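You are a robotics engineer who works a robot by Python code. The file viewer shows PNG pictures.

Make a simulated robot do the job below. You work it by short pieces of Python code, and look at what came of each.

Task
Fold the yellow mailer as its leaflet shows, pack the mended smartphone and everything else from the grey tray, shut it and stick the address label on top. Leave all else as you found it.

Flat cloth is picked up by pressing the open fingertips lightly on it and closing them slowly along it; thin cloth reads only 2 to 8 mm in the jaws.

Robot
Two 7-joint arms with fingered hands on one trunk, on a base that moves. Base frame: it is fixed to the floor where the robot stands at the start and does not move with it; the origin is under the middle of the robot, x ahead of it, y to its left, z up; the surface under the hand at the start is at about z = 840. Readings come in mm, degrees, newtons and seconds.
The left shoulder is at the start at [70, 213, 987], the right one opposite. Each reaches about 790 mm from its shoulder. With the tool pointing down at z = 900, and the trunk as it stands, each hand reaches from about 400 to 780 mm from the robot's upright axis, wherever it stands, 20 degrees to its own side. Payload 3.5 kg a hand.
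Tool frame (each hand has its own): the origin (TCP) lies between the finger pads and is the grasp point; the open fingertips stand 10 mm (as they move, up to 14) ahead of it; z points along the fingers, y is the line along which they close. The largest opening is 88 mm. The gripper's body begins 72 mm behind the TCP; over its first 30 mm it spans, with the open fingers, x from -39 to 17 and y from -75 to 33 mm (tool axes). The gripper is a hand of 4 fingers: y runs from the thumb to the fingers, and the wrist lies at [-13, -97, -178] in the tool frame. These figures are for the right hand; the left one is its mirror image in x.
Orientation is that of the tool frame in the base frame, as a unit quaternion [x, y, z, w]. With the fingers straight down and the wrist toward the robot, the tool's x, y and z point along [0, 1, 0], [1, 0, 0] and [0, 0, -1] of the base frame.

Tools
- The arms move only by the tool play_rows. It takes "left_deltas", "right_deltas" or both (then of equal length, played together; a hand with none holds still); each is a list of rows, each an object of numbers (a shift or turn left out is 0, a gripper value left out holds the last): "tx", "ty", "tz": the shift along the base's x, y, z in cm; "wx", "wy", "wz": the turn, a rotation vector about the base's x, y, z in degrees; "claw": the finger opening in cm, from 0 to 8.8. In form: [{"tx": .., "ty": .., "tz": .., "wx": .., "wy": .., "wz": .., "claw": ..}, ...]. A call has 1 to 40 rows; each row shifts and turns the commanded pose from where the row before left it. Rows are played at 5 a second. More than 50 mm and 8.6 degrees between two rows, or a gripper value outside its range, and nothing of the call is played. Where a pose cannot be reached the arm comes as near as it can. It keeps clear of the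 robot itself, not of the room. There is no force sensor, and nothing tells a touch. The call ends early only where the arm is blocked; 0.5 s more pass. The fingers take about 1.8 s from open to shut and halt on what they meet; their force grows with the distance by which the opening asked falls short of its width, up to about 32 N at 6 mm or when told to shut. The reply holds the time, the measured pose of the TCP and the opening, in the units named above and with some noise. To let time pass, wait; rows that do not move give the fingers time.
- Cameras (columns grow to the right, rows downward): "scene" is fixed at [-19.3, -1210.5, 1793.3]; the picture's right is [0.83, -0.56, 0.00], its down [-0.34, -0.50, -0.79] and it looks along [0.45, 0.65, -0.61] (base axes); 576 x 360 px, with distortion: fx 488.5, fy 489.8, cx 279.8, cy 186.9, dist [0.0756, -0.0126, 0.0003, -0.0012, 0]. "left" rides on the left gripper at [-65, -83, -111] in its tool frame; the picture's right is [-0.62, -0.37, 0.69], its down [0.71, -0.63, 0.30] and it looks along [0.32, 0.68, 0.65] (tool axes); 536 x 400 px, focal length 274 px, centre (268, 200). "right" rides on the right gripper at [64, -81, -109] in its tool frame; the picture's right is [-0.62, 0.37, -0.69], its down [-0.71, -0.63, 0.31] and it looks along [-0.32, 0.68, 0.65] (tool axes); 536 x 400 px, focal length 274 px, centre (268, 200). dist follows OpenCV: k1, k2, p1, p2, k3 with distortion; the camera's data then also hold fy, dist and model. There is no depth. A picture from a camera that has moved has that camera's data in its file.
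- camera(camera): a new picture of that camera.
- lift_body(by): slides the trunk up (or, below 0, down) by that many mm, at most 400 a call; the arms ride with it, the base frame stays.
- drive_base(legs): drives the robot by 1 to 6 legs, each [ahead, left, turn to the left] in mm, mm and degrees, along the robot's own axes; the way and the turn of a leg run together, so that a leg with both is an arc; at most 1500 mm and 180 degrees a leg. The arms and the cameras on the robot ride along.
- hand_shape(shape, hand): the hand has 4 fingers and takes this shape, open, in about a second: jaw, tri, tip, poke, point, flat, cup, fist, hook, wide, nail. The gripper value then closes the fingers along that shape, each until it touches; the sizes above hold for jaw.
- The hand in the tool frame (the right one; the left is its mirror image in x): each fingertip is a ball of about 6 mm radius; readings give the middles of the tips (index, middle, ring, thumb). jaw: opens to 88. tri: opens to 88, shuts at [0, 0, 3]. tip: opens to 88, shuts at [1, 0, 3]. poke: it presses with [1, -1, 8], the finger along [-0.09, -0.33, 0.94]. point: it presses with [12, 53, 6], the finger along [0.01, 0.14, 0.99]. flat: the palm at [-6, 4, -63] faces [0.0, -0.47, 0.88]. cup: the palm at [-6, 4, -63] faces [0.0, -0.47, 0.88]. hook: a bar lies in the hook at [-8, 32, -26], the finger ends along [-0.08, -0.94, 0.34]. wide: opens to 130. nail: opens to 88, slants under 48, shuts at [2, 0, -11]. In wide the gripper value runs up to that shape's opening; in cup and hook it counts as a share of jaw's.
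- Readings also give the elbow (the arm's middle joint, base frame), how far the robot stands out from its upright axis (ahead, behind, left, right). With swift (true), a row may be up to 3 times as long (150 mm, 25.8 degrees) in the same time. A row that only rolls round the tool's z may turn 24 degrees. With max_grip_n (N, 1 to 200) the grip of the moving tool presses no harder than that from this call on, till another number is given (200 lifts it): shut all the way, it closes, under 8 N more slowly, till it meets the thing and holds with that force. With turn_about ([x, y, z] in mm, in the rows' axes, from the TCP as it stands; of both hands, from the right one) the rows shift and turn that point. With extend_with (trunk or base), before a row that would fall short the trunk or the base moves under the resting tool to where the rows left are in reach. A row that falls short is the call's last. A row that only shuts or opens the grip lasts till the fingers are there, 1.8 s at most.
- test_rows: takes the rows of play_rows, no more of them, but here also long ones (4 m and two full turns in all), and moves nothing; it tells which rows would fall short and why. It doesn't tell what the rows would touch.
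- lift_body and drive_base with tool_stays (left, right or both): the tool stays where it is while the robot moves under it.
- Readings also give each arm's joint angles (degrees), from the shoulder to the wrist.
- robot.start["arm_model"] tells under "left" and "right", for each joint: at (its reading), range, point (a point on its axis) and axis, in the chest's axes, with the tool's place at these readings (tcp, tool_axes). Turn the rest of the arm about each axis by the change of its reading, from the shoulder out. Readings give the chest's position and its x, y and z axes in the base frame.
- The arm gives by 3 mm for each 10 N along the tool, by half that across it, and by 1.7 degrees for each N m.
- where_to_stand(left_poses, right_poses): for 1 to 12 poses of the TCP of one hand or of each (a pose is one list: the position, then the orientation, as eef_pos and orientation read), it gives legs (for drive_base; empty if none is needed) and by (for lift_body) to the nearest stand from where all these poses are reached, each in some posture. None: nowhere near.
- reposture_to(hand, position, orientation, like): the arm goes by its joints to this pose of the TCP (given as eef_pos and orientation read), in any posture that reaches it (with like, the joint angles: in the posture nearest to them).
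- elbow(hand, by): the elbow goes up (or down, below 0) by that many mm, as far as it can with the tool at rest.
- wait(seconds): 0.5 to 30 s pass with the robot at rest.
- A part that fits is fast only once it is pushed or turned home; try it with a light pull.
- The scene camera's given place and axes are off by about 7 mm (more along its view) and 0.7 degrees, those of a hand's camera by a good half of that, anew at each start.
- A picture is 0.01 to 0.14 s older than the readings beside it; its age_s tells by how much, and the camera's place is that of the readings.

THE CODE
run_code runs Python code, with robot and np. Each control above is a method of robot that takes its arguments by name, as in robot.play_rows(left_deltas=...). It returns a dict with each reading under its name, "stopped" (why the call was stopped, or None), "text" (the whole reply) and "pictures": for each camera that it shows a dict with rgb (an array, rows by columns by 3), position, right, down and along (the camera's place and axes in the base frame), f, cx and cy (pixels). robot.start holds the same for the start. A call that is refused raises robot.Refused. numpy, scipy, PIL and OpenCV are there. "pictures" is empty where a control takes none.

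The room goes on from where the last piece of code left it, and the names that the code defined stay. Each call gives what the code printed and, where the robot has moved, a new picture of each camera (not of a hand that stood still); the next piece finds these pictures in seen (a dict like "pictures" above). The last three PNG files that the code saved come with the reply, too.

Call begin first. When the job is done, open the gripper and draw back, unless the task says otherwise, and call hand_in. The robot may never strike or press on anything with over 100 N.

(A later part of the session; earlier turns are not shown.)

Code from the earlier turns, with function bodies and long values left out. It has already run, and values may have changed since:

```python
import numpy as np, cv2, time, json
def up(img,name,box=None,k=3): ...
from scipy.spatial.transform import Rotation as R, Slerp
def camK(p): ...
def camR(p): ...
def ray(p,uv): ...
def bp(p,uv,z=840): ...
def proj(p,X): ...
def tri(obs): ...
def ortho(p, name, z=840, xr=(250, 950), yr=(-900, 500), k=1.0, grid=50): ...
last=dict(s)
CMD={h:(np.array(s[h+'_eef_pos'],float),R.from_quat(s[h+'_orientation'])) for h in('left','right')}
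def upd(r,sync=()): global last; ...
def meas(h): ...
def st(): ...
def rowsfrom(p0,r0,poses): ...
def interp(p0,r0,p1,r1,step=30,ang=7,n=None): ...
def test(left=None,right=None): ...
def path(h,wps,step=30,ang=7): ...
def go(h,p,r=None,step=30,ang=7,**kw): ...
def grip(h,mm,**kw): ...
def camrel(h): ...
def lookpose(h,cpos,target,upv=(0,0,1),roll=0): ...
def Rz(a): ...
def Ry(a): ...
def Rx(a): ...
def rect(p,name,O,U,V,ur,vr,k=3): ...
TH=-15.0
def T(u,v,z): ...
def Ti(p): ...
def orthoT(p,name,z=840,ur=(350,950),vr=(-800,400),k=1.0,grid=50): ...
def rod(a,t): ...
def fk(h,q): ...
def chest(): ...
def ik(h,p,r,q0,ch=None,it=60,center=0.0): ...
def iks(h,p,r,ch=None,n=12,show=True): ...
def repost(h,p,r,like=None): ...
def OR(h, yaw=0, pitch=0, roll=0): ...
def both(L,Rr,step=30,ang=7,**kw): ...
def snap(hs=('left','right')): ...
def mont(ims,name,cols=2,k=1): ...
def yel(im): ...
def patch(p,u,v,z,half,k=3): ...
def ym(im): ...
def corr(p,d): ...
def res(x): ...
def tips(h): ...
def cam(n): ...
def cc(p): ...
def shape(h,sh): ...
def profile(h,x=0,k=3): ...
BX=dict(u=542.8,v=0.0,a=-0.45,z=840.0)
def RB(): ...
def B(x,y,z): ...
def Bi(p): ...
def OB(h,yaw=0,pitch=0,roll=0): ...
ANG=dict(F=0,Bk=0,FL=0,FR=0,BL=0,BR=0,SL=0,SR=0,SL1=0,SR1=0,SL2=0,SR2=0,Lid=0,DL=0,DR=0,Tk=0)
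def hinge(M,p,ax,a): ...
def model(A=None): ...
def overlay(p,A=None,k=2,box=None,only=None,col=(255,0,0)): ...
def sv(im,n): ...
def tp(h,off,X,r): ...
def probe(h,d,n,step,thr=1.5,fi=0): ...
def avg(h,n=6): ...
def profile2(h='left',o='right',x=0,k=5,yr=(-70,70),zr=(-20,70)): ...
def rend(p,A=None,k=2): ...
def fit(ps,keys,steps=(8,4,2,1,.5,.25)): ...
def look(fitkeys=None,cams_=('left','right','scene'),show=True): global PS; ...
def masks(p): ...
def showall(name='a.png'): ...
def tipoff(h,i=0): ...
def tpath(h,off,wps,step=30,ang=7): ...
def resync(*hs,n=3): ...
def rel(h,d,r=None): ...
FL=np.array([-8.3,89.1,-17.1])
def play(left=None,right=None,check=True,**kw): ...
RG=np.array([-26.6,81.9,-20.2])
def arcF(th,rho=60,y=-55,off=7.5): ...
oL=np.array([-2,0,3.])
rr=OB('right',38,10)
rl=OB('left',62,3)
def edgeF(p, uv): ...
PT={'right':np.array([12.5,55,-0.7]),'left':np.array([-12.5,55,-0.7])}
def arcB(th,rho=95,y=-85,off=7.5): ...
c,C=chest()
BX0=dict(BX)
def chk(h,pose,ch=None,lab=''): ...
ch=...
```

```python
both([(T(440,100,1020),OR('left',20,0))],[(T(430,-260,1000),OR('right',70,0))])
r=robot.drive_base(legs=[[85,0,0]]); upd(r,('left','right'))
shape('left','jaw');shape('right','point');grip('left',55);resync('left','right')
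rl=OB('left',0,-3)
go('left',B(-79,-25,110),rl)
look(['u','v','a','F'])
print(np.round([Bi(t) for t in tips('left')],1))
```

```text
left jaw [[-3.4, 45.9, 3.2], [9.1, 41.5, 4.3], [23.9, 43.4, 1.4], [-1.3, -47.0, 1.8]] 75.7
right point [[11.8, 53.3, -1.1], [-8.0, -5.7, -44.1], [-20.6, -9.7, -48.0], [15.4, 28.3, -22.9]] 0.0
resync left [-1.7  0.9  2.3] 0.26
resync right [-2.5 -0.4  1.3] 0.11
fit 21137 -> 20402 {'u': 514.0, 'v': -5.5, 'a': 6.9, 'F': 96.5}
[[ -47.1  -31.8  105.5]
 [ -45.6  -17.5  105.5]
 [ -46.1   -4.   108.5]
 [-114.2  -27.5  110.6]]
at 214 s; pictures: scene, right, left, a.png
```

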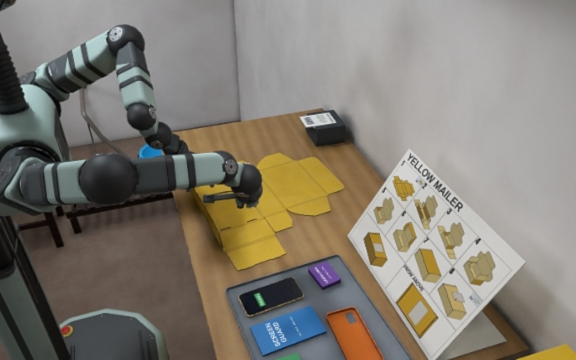

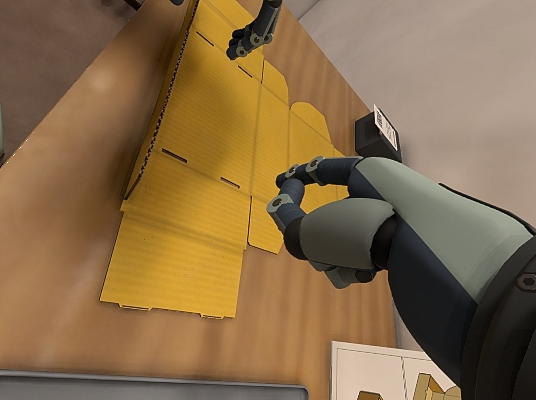

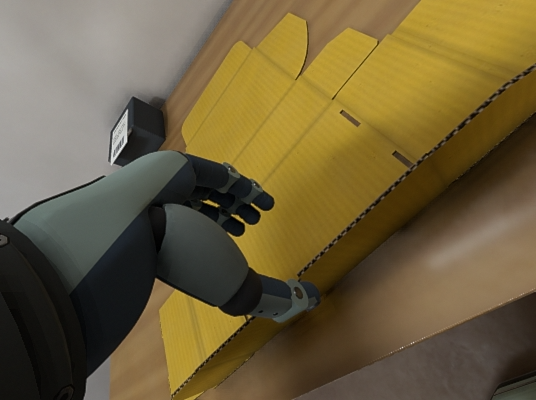

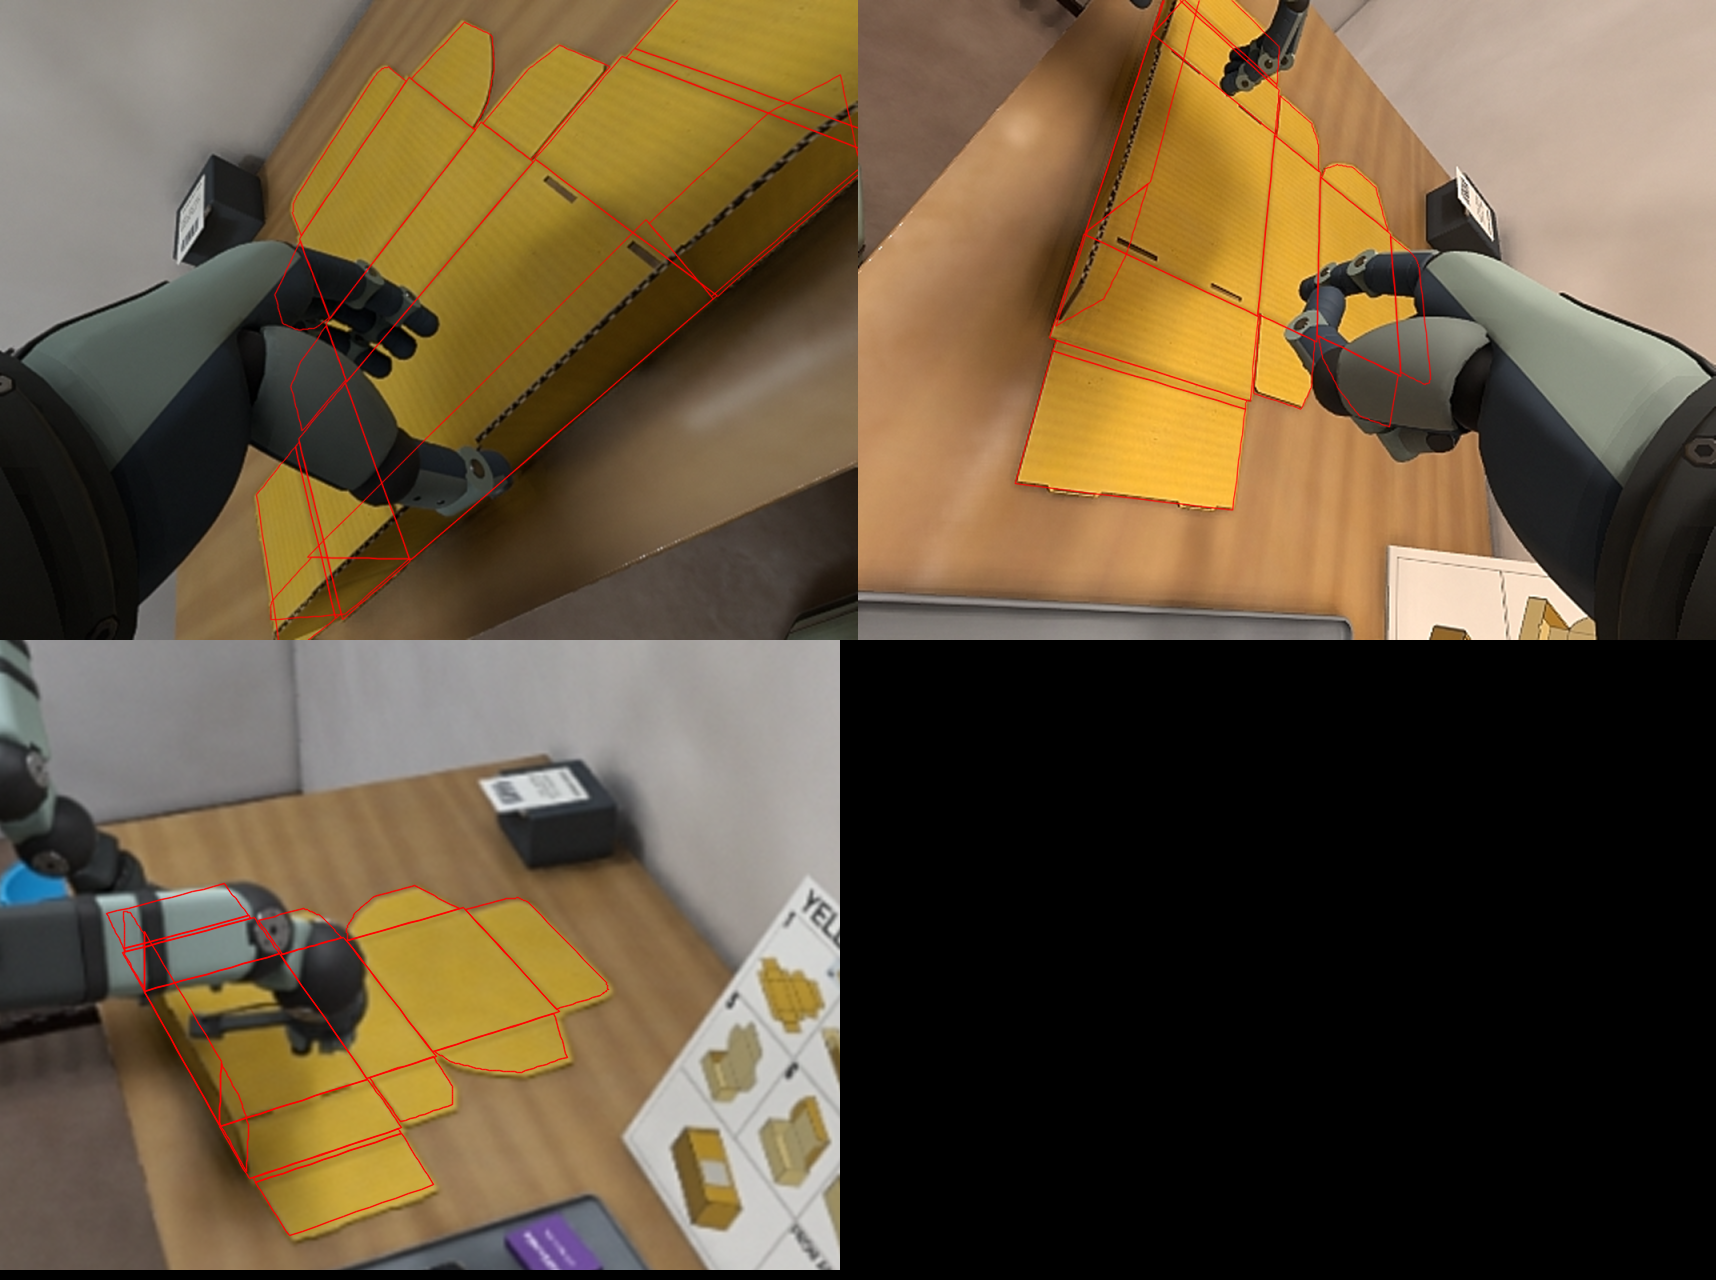

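```python
ANG['F']=85.5
def solve(key,p,uv,panel,i,lo=-30,hi=190):
    best=None
    for t in np.arange(lo,hi,.5):
        pts=model({key:t})[panel][1];a,b=pts[i],pts[(i+1)%len(pts)]
        q=proj(p,T(BX['u'],BX['v'],BX['z'])+RB().apply(np.linspace(a,b,300)))
        d=np.linalg.norm(q-uv,axis=1).min()
        if best is None or d<best[0]: best=(round(d,1),t)
    return best
print(solve('F',PS['left'],(700/1.6,240/1.6),'F',1,60,120))
rl=OB('left',0,4)
go('left',B(-81.5,-25,55),rl,step=15)
grip('left',0,max_grip_n=12);upd(robot.wait(seconds=.5));print(last['left_finger_gap'],last['left_fingertips'])
b0=dict(BX);pts=[]
for f in np.linspace(0,1,13)[1:]:
    BX.update({k:b0[k]+(v-b0[k])*f for k,v in dict(u=480,v=20,a=-25).items()})
    pts.append((B(-81.5,-25,55+min(1,f*3)*10),OB('left',0,4)))
play(left=pts);st()
look()
```

```text
(np.float64(9.2), np.float64(80.5))
0.0 [[-5.4, 2.8, 3.1], [9.2, 4.0, 1.9], [22.0, 3.0, -0.3], [0.0, -7.1, 2.3]]
left [389.9 -71.6 905.3] err [-0.4  0.1  0.3] 0.2 gap 0.0 jaw q [118.3, 15.3, 50.6, 134.5, 44.8, 40.8, -7.2] elb [385.4, 171.5, 1293.1]
right [ 427.4 -385.  1000.1] err [-0.8  0.8  1. ] 0.0 gap 0.0 point q [132.7, 48.7, 33.2, 92.4, 25.9, -40.8, -101.3] elb [115.9, -476.6, 1290.5]
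t 222.0 base [-4.8, -8.1, -15.1] chest [-3.1, -6.2, 1170.9]
at 222 s; pictures: scene, left, a.png
```

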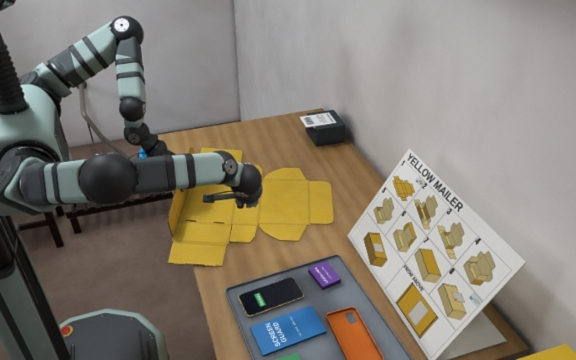

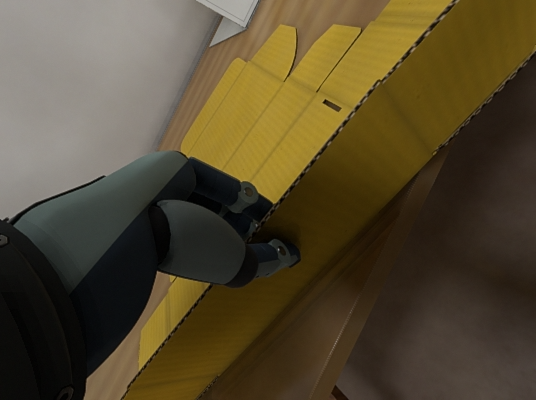

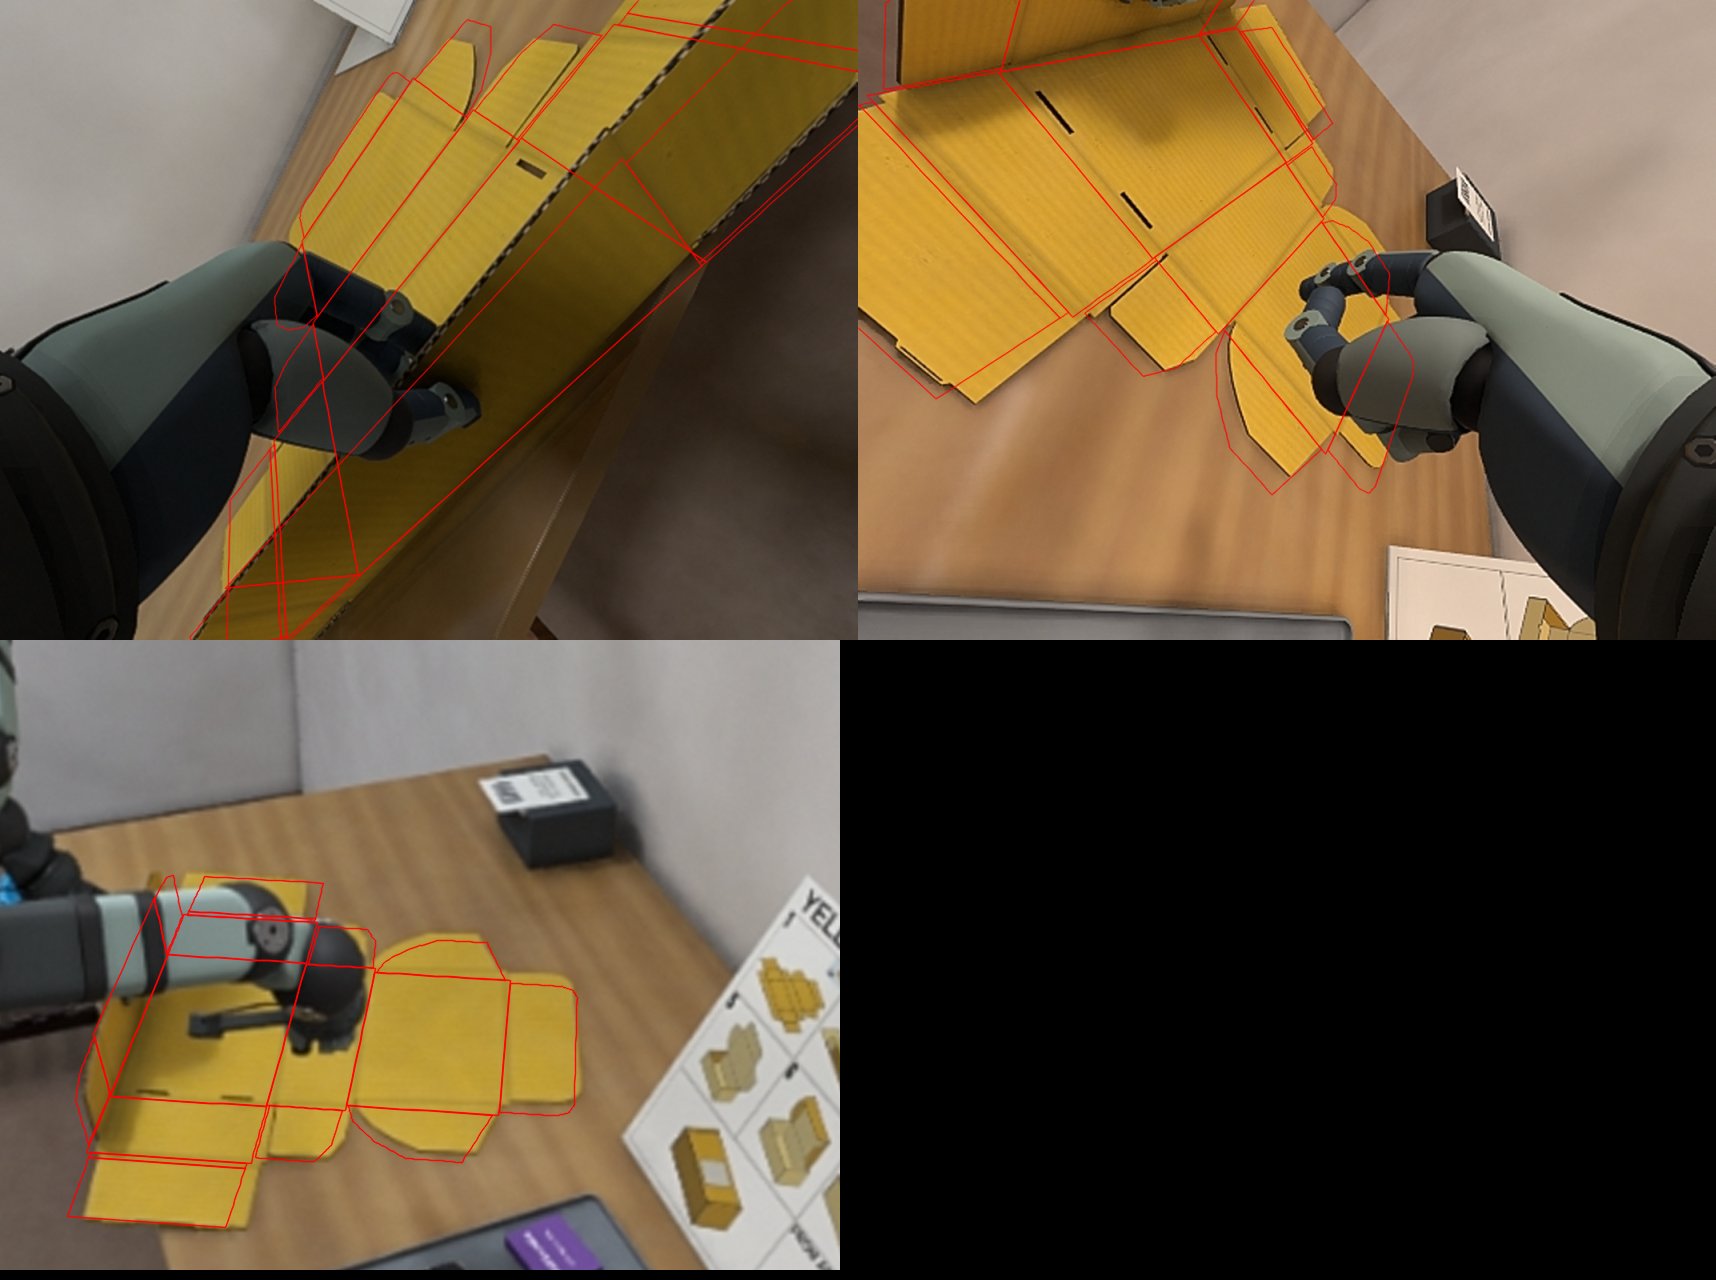

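```python
BH=dict(BX)
look(['u','v','a'],cams_=('right','scene'),show=False)
rr=OB('right',85,25)
play(right=tpath('right',PT['right'],[(B(172,-225,100),rr),(B(172,-225,25),rr)]))
p0,r0=CMD['left'];dirx=Rz(BH['a']+TH).apply([1,0,0]);diry=Rz(BH['a']+TH).apply([0,1,0])
LIFT0=(p0,r0)
go('left',p0+[0,0,75]+dirx*20,R.from_rotvec(diry*np.radians(16))*r0,step=10,ang=3)
look();st()
```

```text
fit 20945 -> 14556 {'u': 479.0, 'v': 25.8, 'a': -21.5}
left [404.7 -84.3 980. ] err [-0.9  0.2  0. ] 0.2 gap 0.0 jaw q [129.4, 16.7, 59.4, 121.2, 49.8, 1.1, -12.6] elb [357.1, 180.2, 1338.9]
right [ 450.7 -428.7  840.7] err [ 0.3 -1.  -0.4] 0.3 gap 0.0 point q [85.5, 55.6, 48.3, 67.7, -16.9, -45.8, -100.3] elb [123.4, -499.3, 1133.5]
t 226.1 base [-4.8, -8.1, -15.1] chest [-4.4, -6.1, 1171.1]
at 226 s; pictures: scene, right, left, a.png
```

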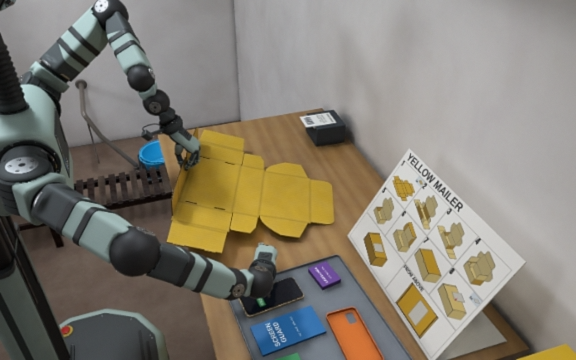

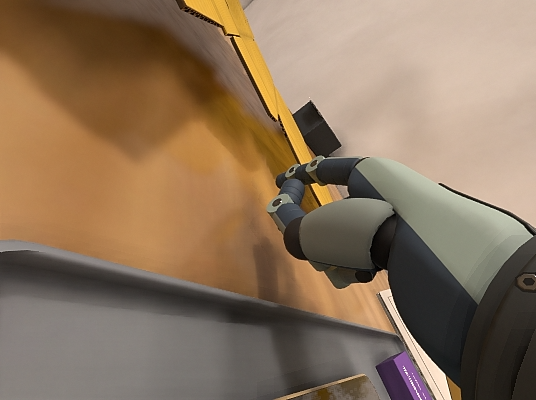

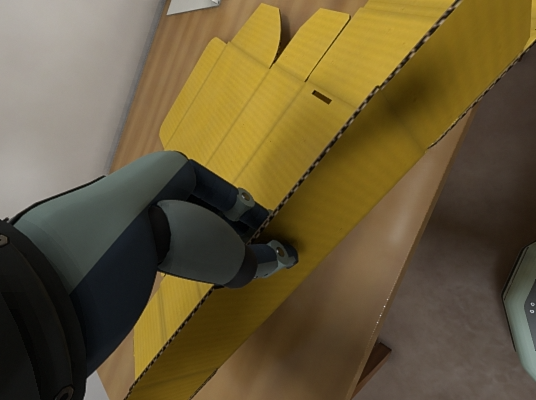

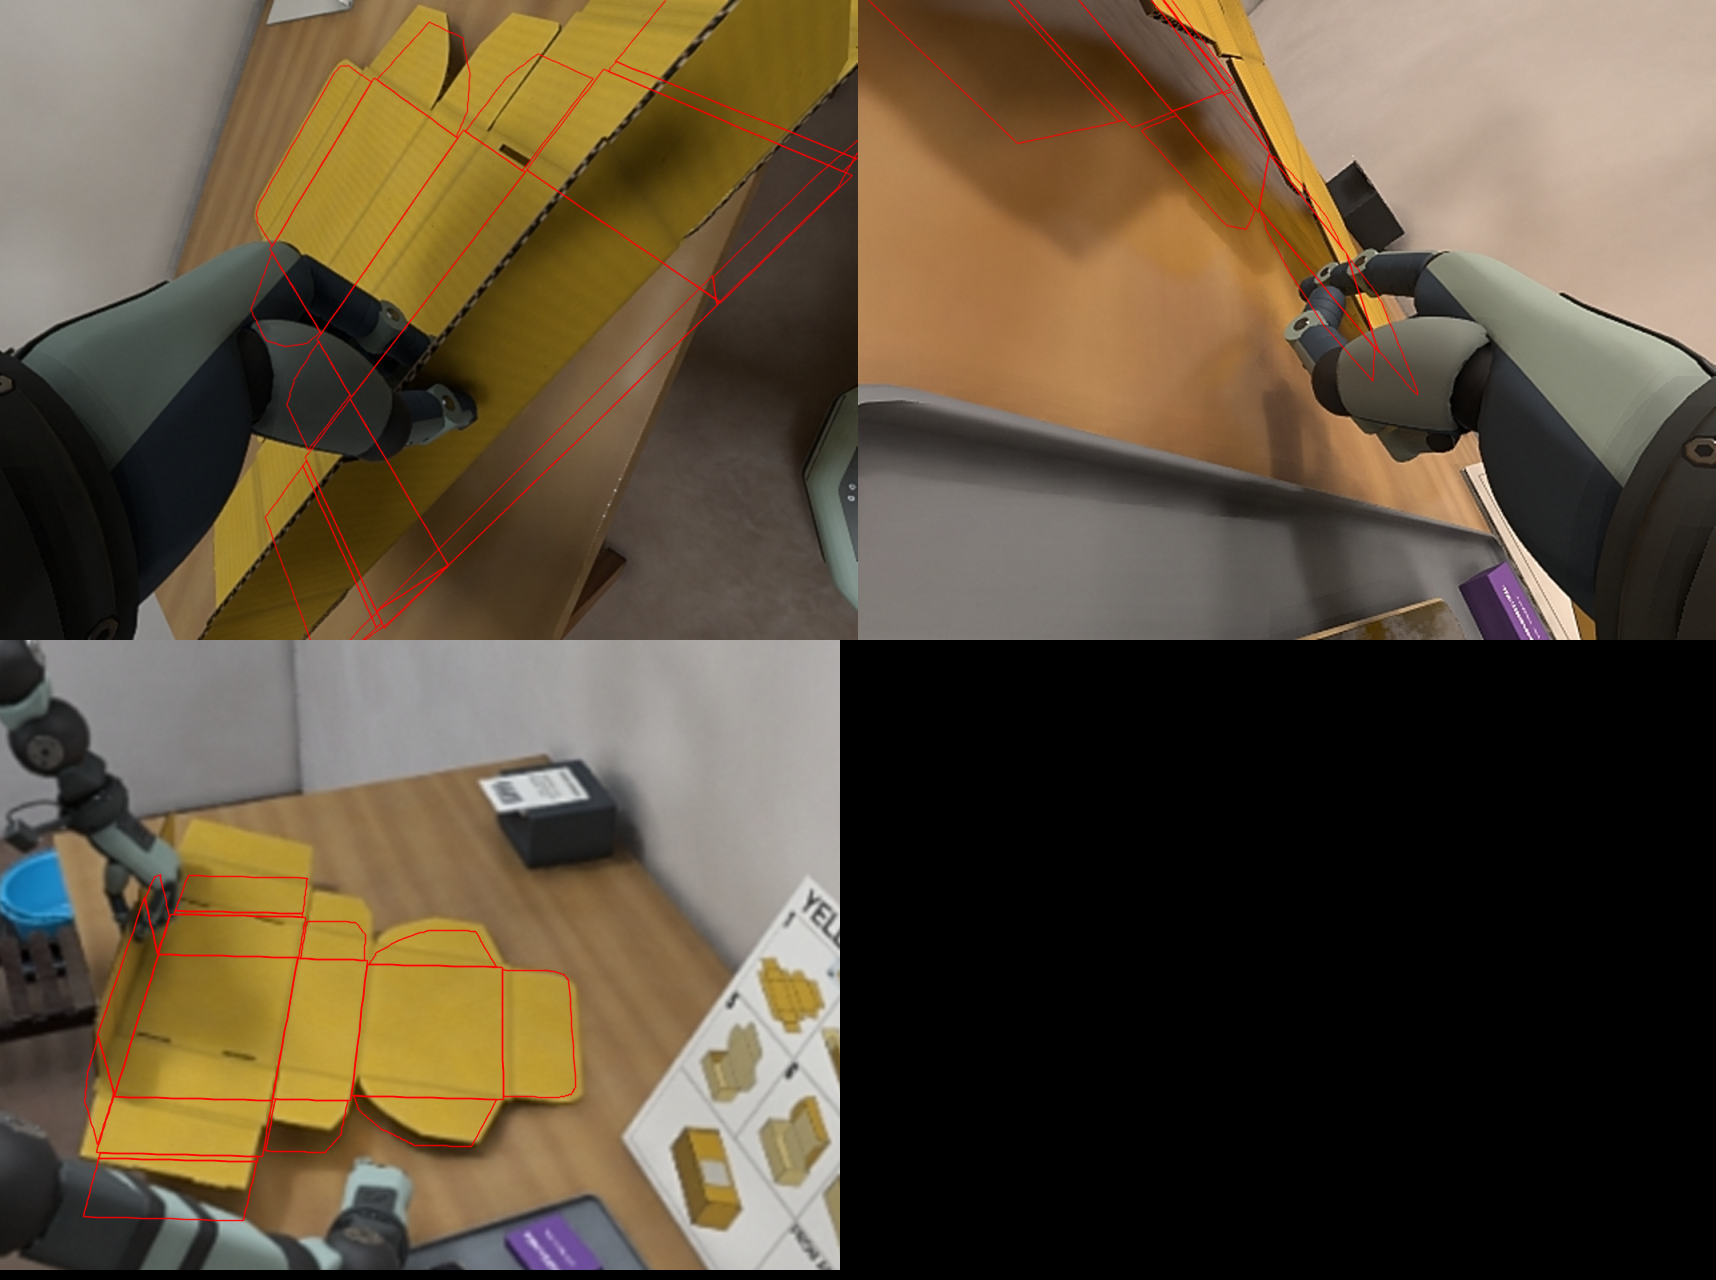

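```python
go('right',CMD['right'][0]+RB().apply([0,-25,15]))
shape('right','flat');upd(robot.wait(seconds=1));print(last['right_fingertips'])
rr=OB('right',88,14)
play(right=tpath('right',FL,[(B(165,-215,22),rr),(B(165,-190,9),rr)],step=10))
print(np.round([Bi(t) for t in tips('right')],1)); print(Ti(cam('right')['position']))
look();showall('b.png')
play(right=tpath('right',FL,[(B(165,-95,9),rr)],step=10))
print(np.round([Bi(t) for t in tips('right')],1))
look()
```

```text
right flat [[10.2, 80.3, -19.1], [-9.1, 87.3, -13.0], [-27.0, 76.1, -14.3], [32.8, 46.6, -39.3]] 80.4
[[9.9, 80.8, -21.3], [-9.1, 88.9, -15.9], [-27.6, 81.5, -20.1], [32.8, 46.6, -39.3]]
[[ 147.  -197.9   11.7]
 [ 166.3 -189.4    8.5]
 [ 184.5 -198.2   10.7]
 [ 122.9 -234.7   20.8]]
[ 414.22385199 -362.9325004   900.37334496]
[[ 148.9 -102.4   10.8]
 [ 168.2  -93.9    7.5]
 [ 185.5 -101.4   11. ]
 [ 124.7 -139.1   20. ]]
at 233 s; pictures: scene, right, b.png, a.png
```

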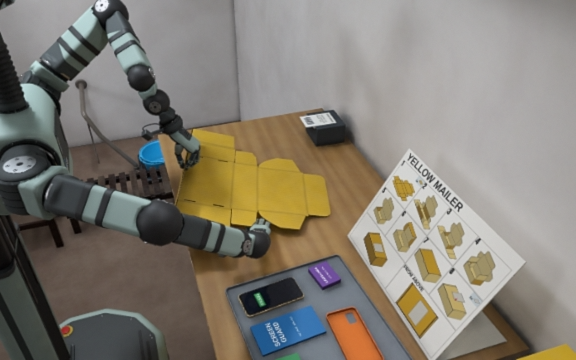

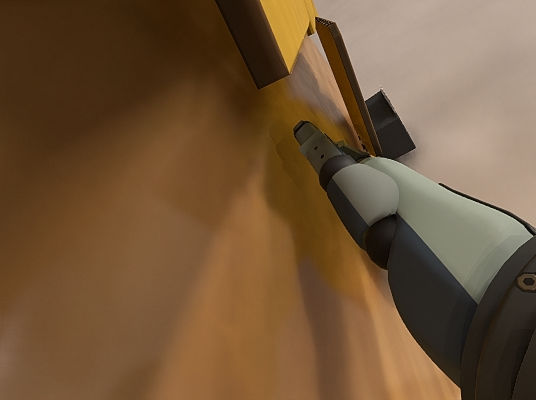

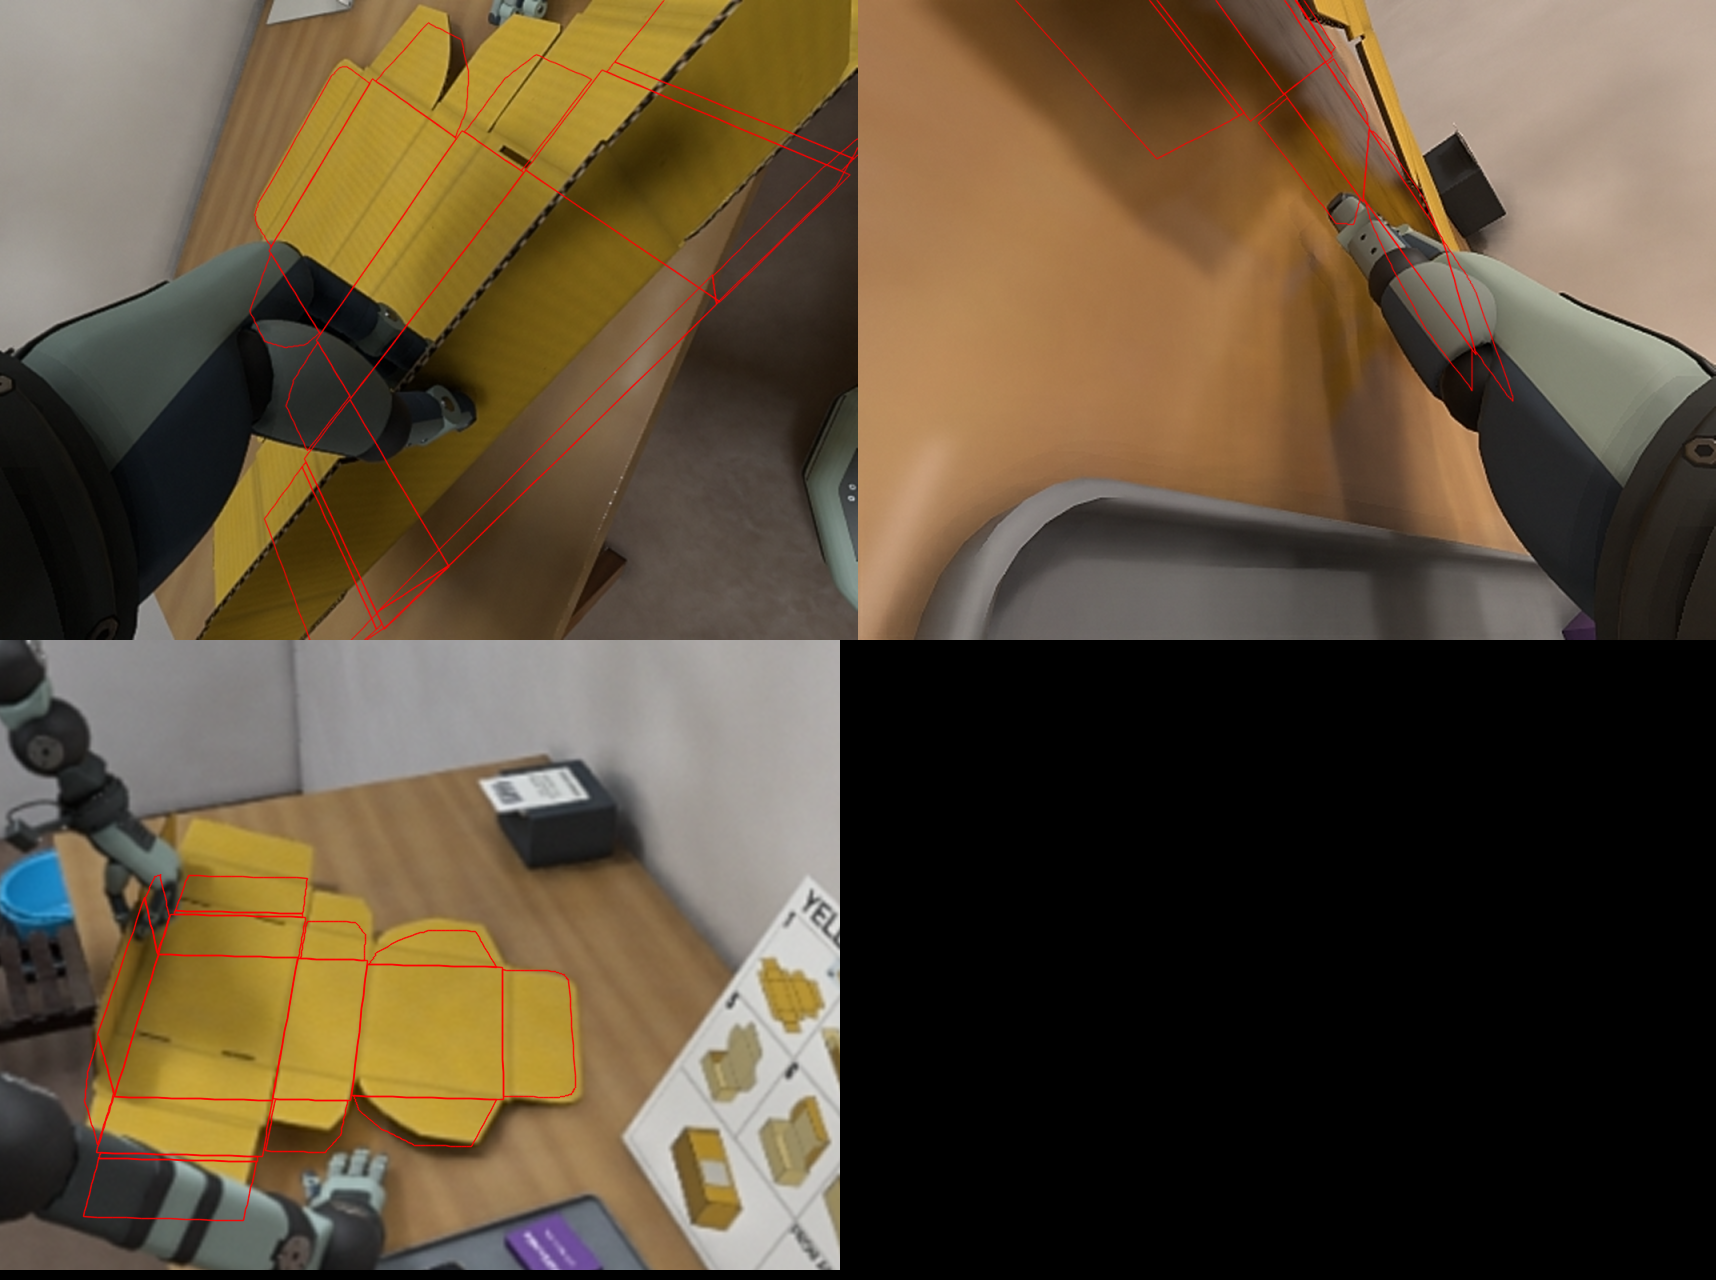

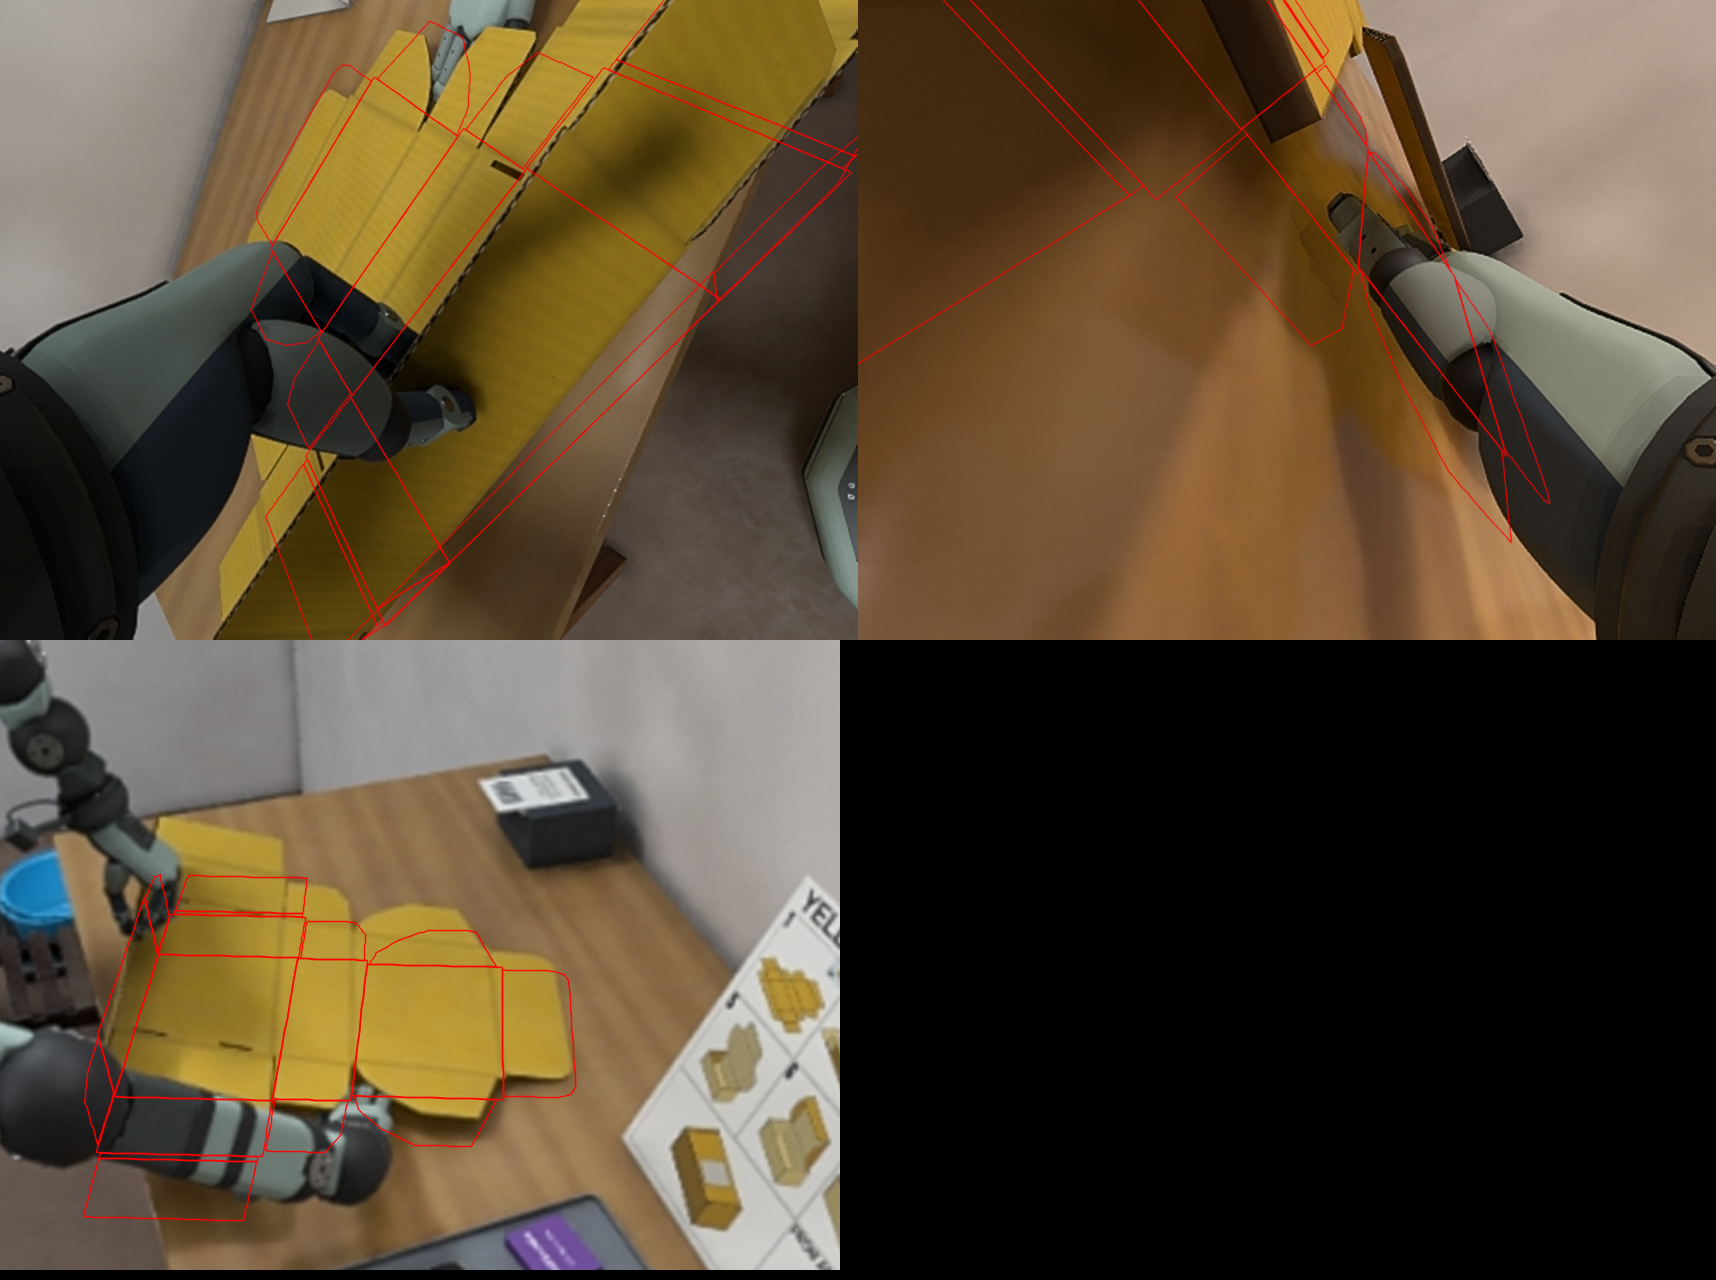

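```python
rr=OB('right',92,20)
play(right=tpath('right',FL,[(B(195,-92,14),rr)],step=8))
go('left',LIFT0[0]+[0,0,-7]+dirx*6,R.from_rotvec(diry*np.radians(-4))*LIFT0[1],step=10,ang=3)
look();showall('b.png')
grip('left',50)
go('left',CMD['left'][0]+[0,0,70])
look()
```

```text
at 240 s; pictures: scene, right, left, b.png, a.png
```

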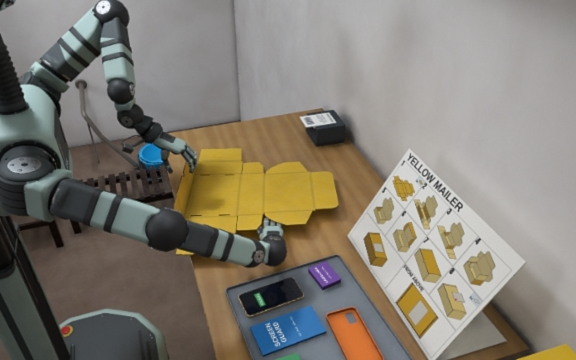

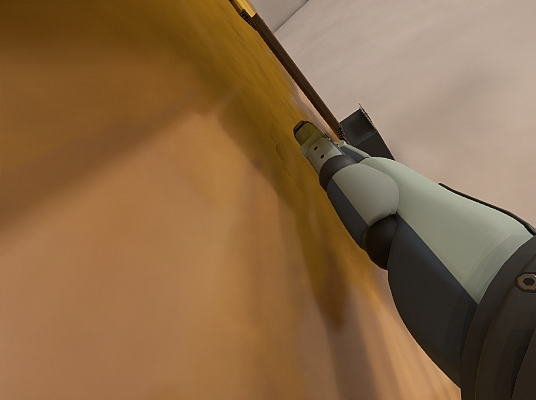

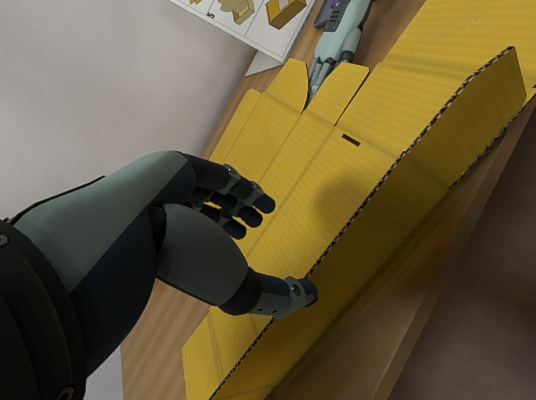

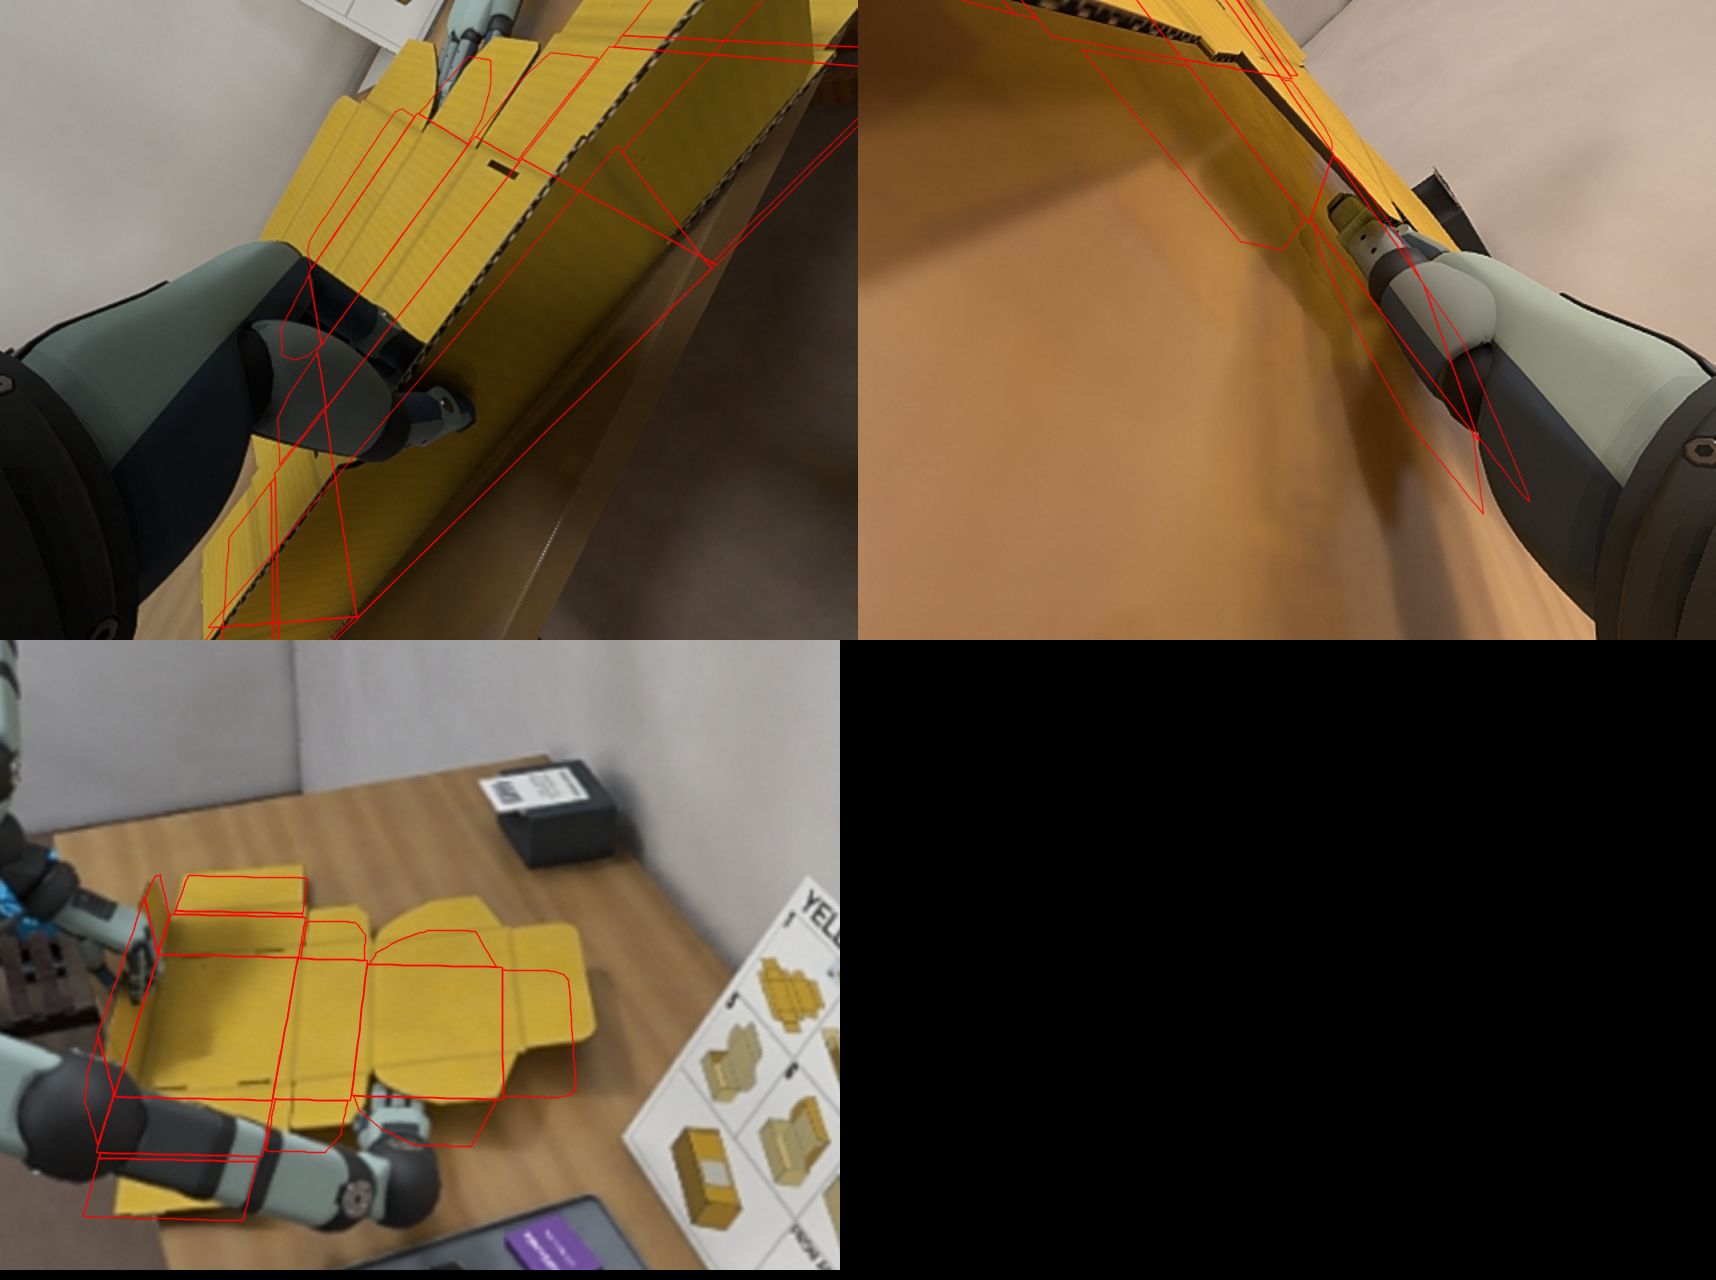

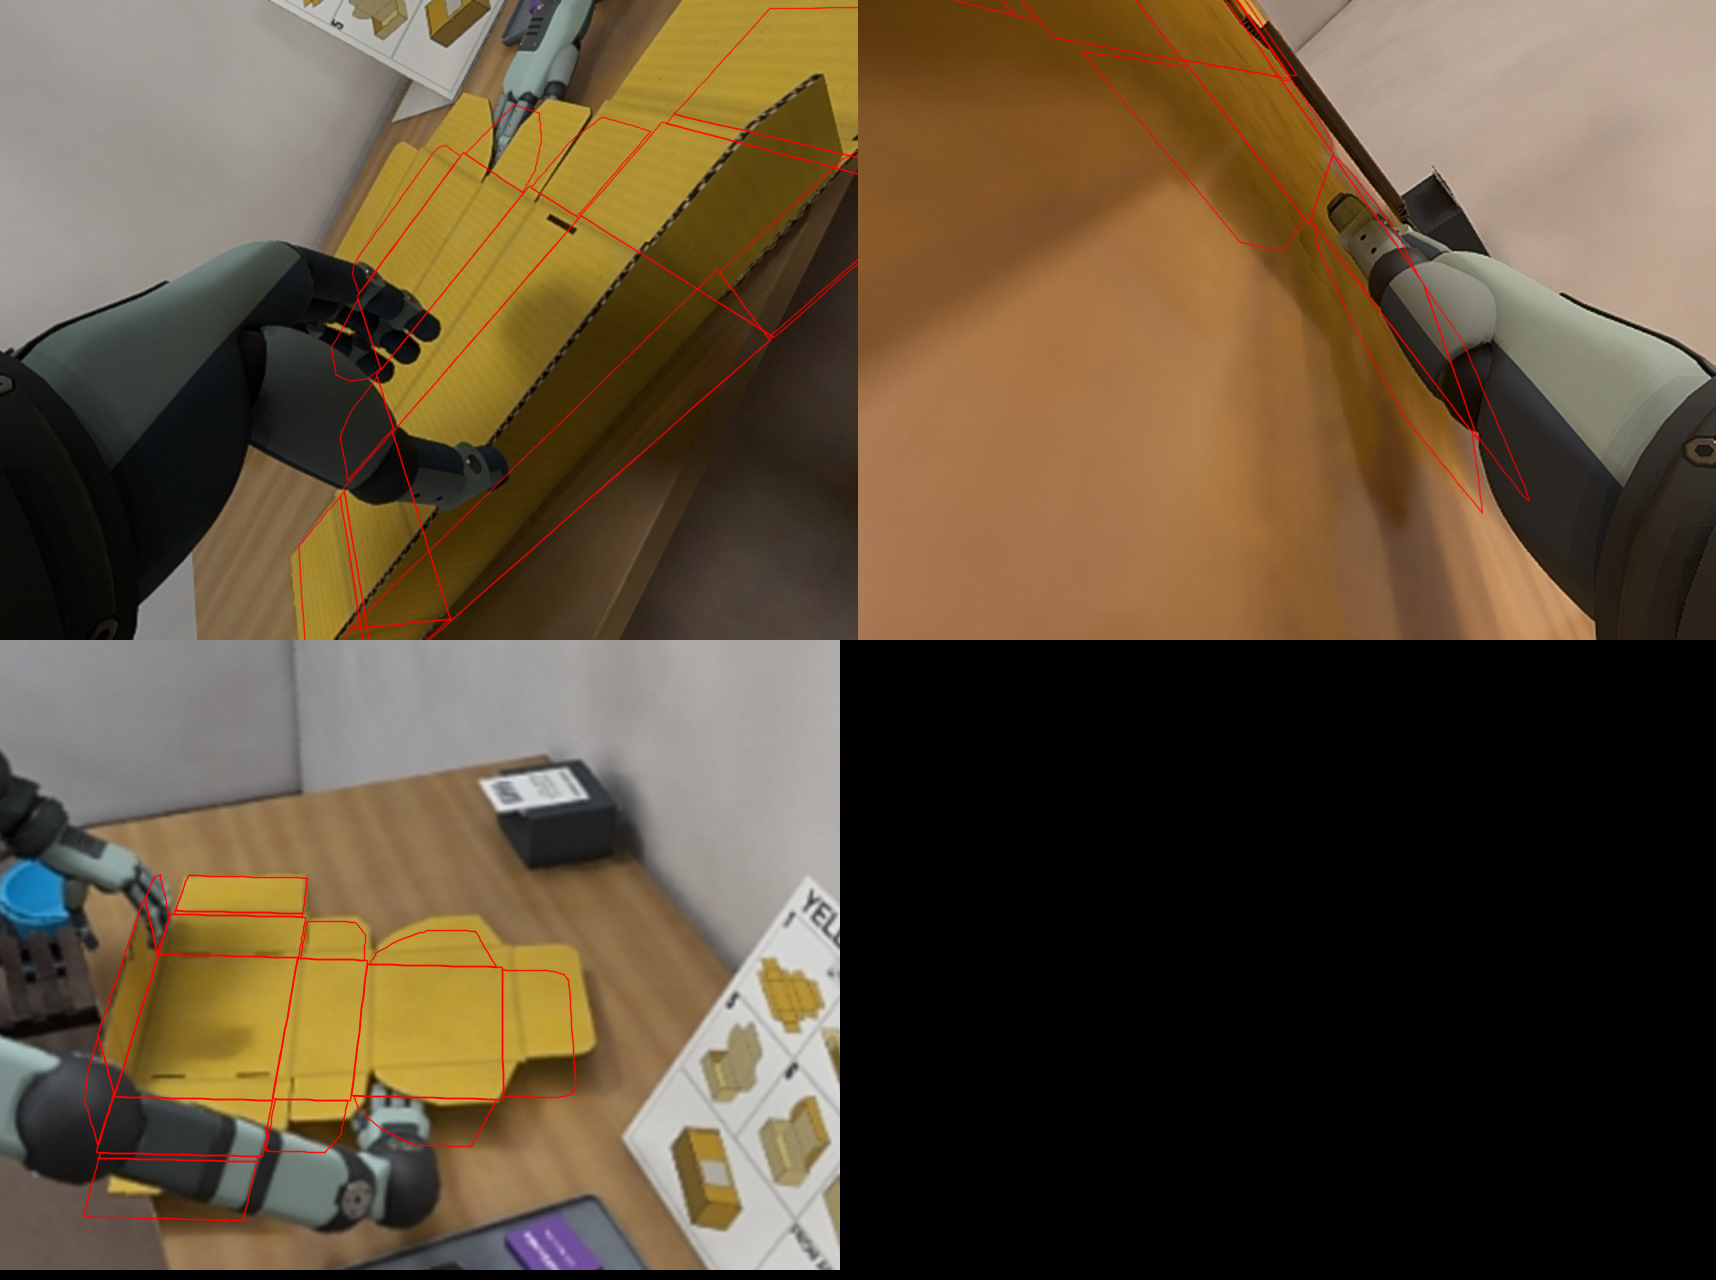

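```python
go('left',CMD['left'][0]+[0,0,30])
shape('left','poke');resync('left')
BX.update(u=494,v=26,a=-19.5)
for ro in(12,-12):
    r_=OB('left',72,5,ro);print(ro,np.round(RB().inv().apply(r_.apply([13,-97,-178]))),np.round(RB().inv().apply(r_.apply([-65,-83,-111]))))
```

```text
left poke [[-2.3, 4.0, 3.0], [8.3, -3.2, -34.8], [20.8, -4.3, -41.1], [-9.4, 0.4, -30.7]] 0.0
resync left [ 0.5  0.8 -0.2] 0.37
12 [ 13. 121. 162.] [-67.  76. 114.]
-12 [-58.  99. 168.] [-111.   60.   87.]
at 244 s; pictures: scene, left
```

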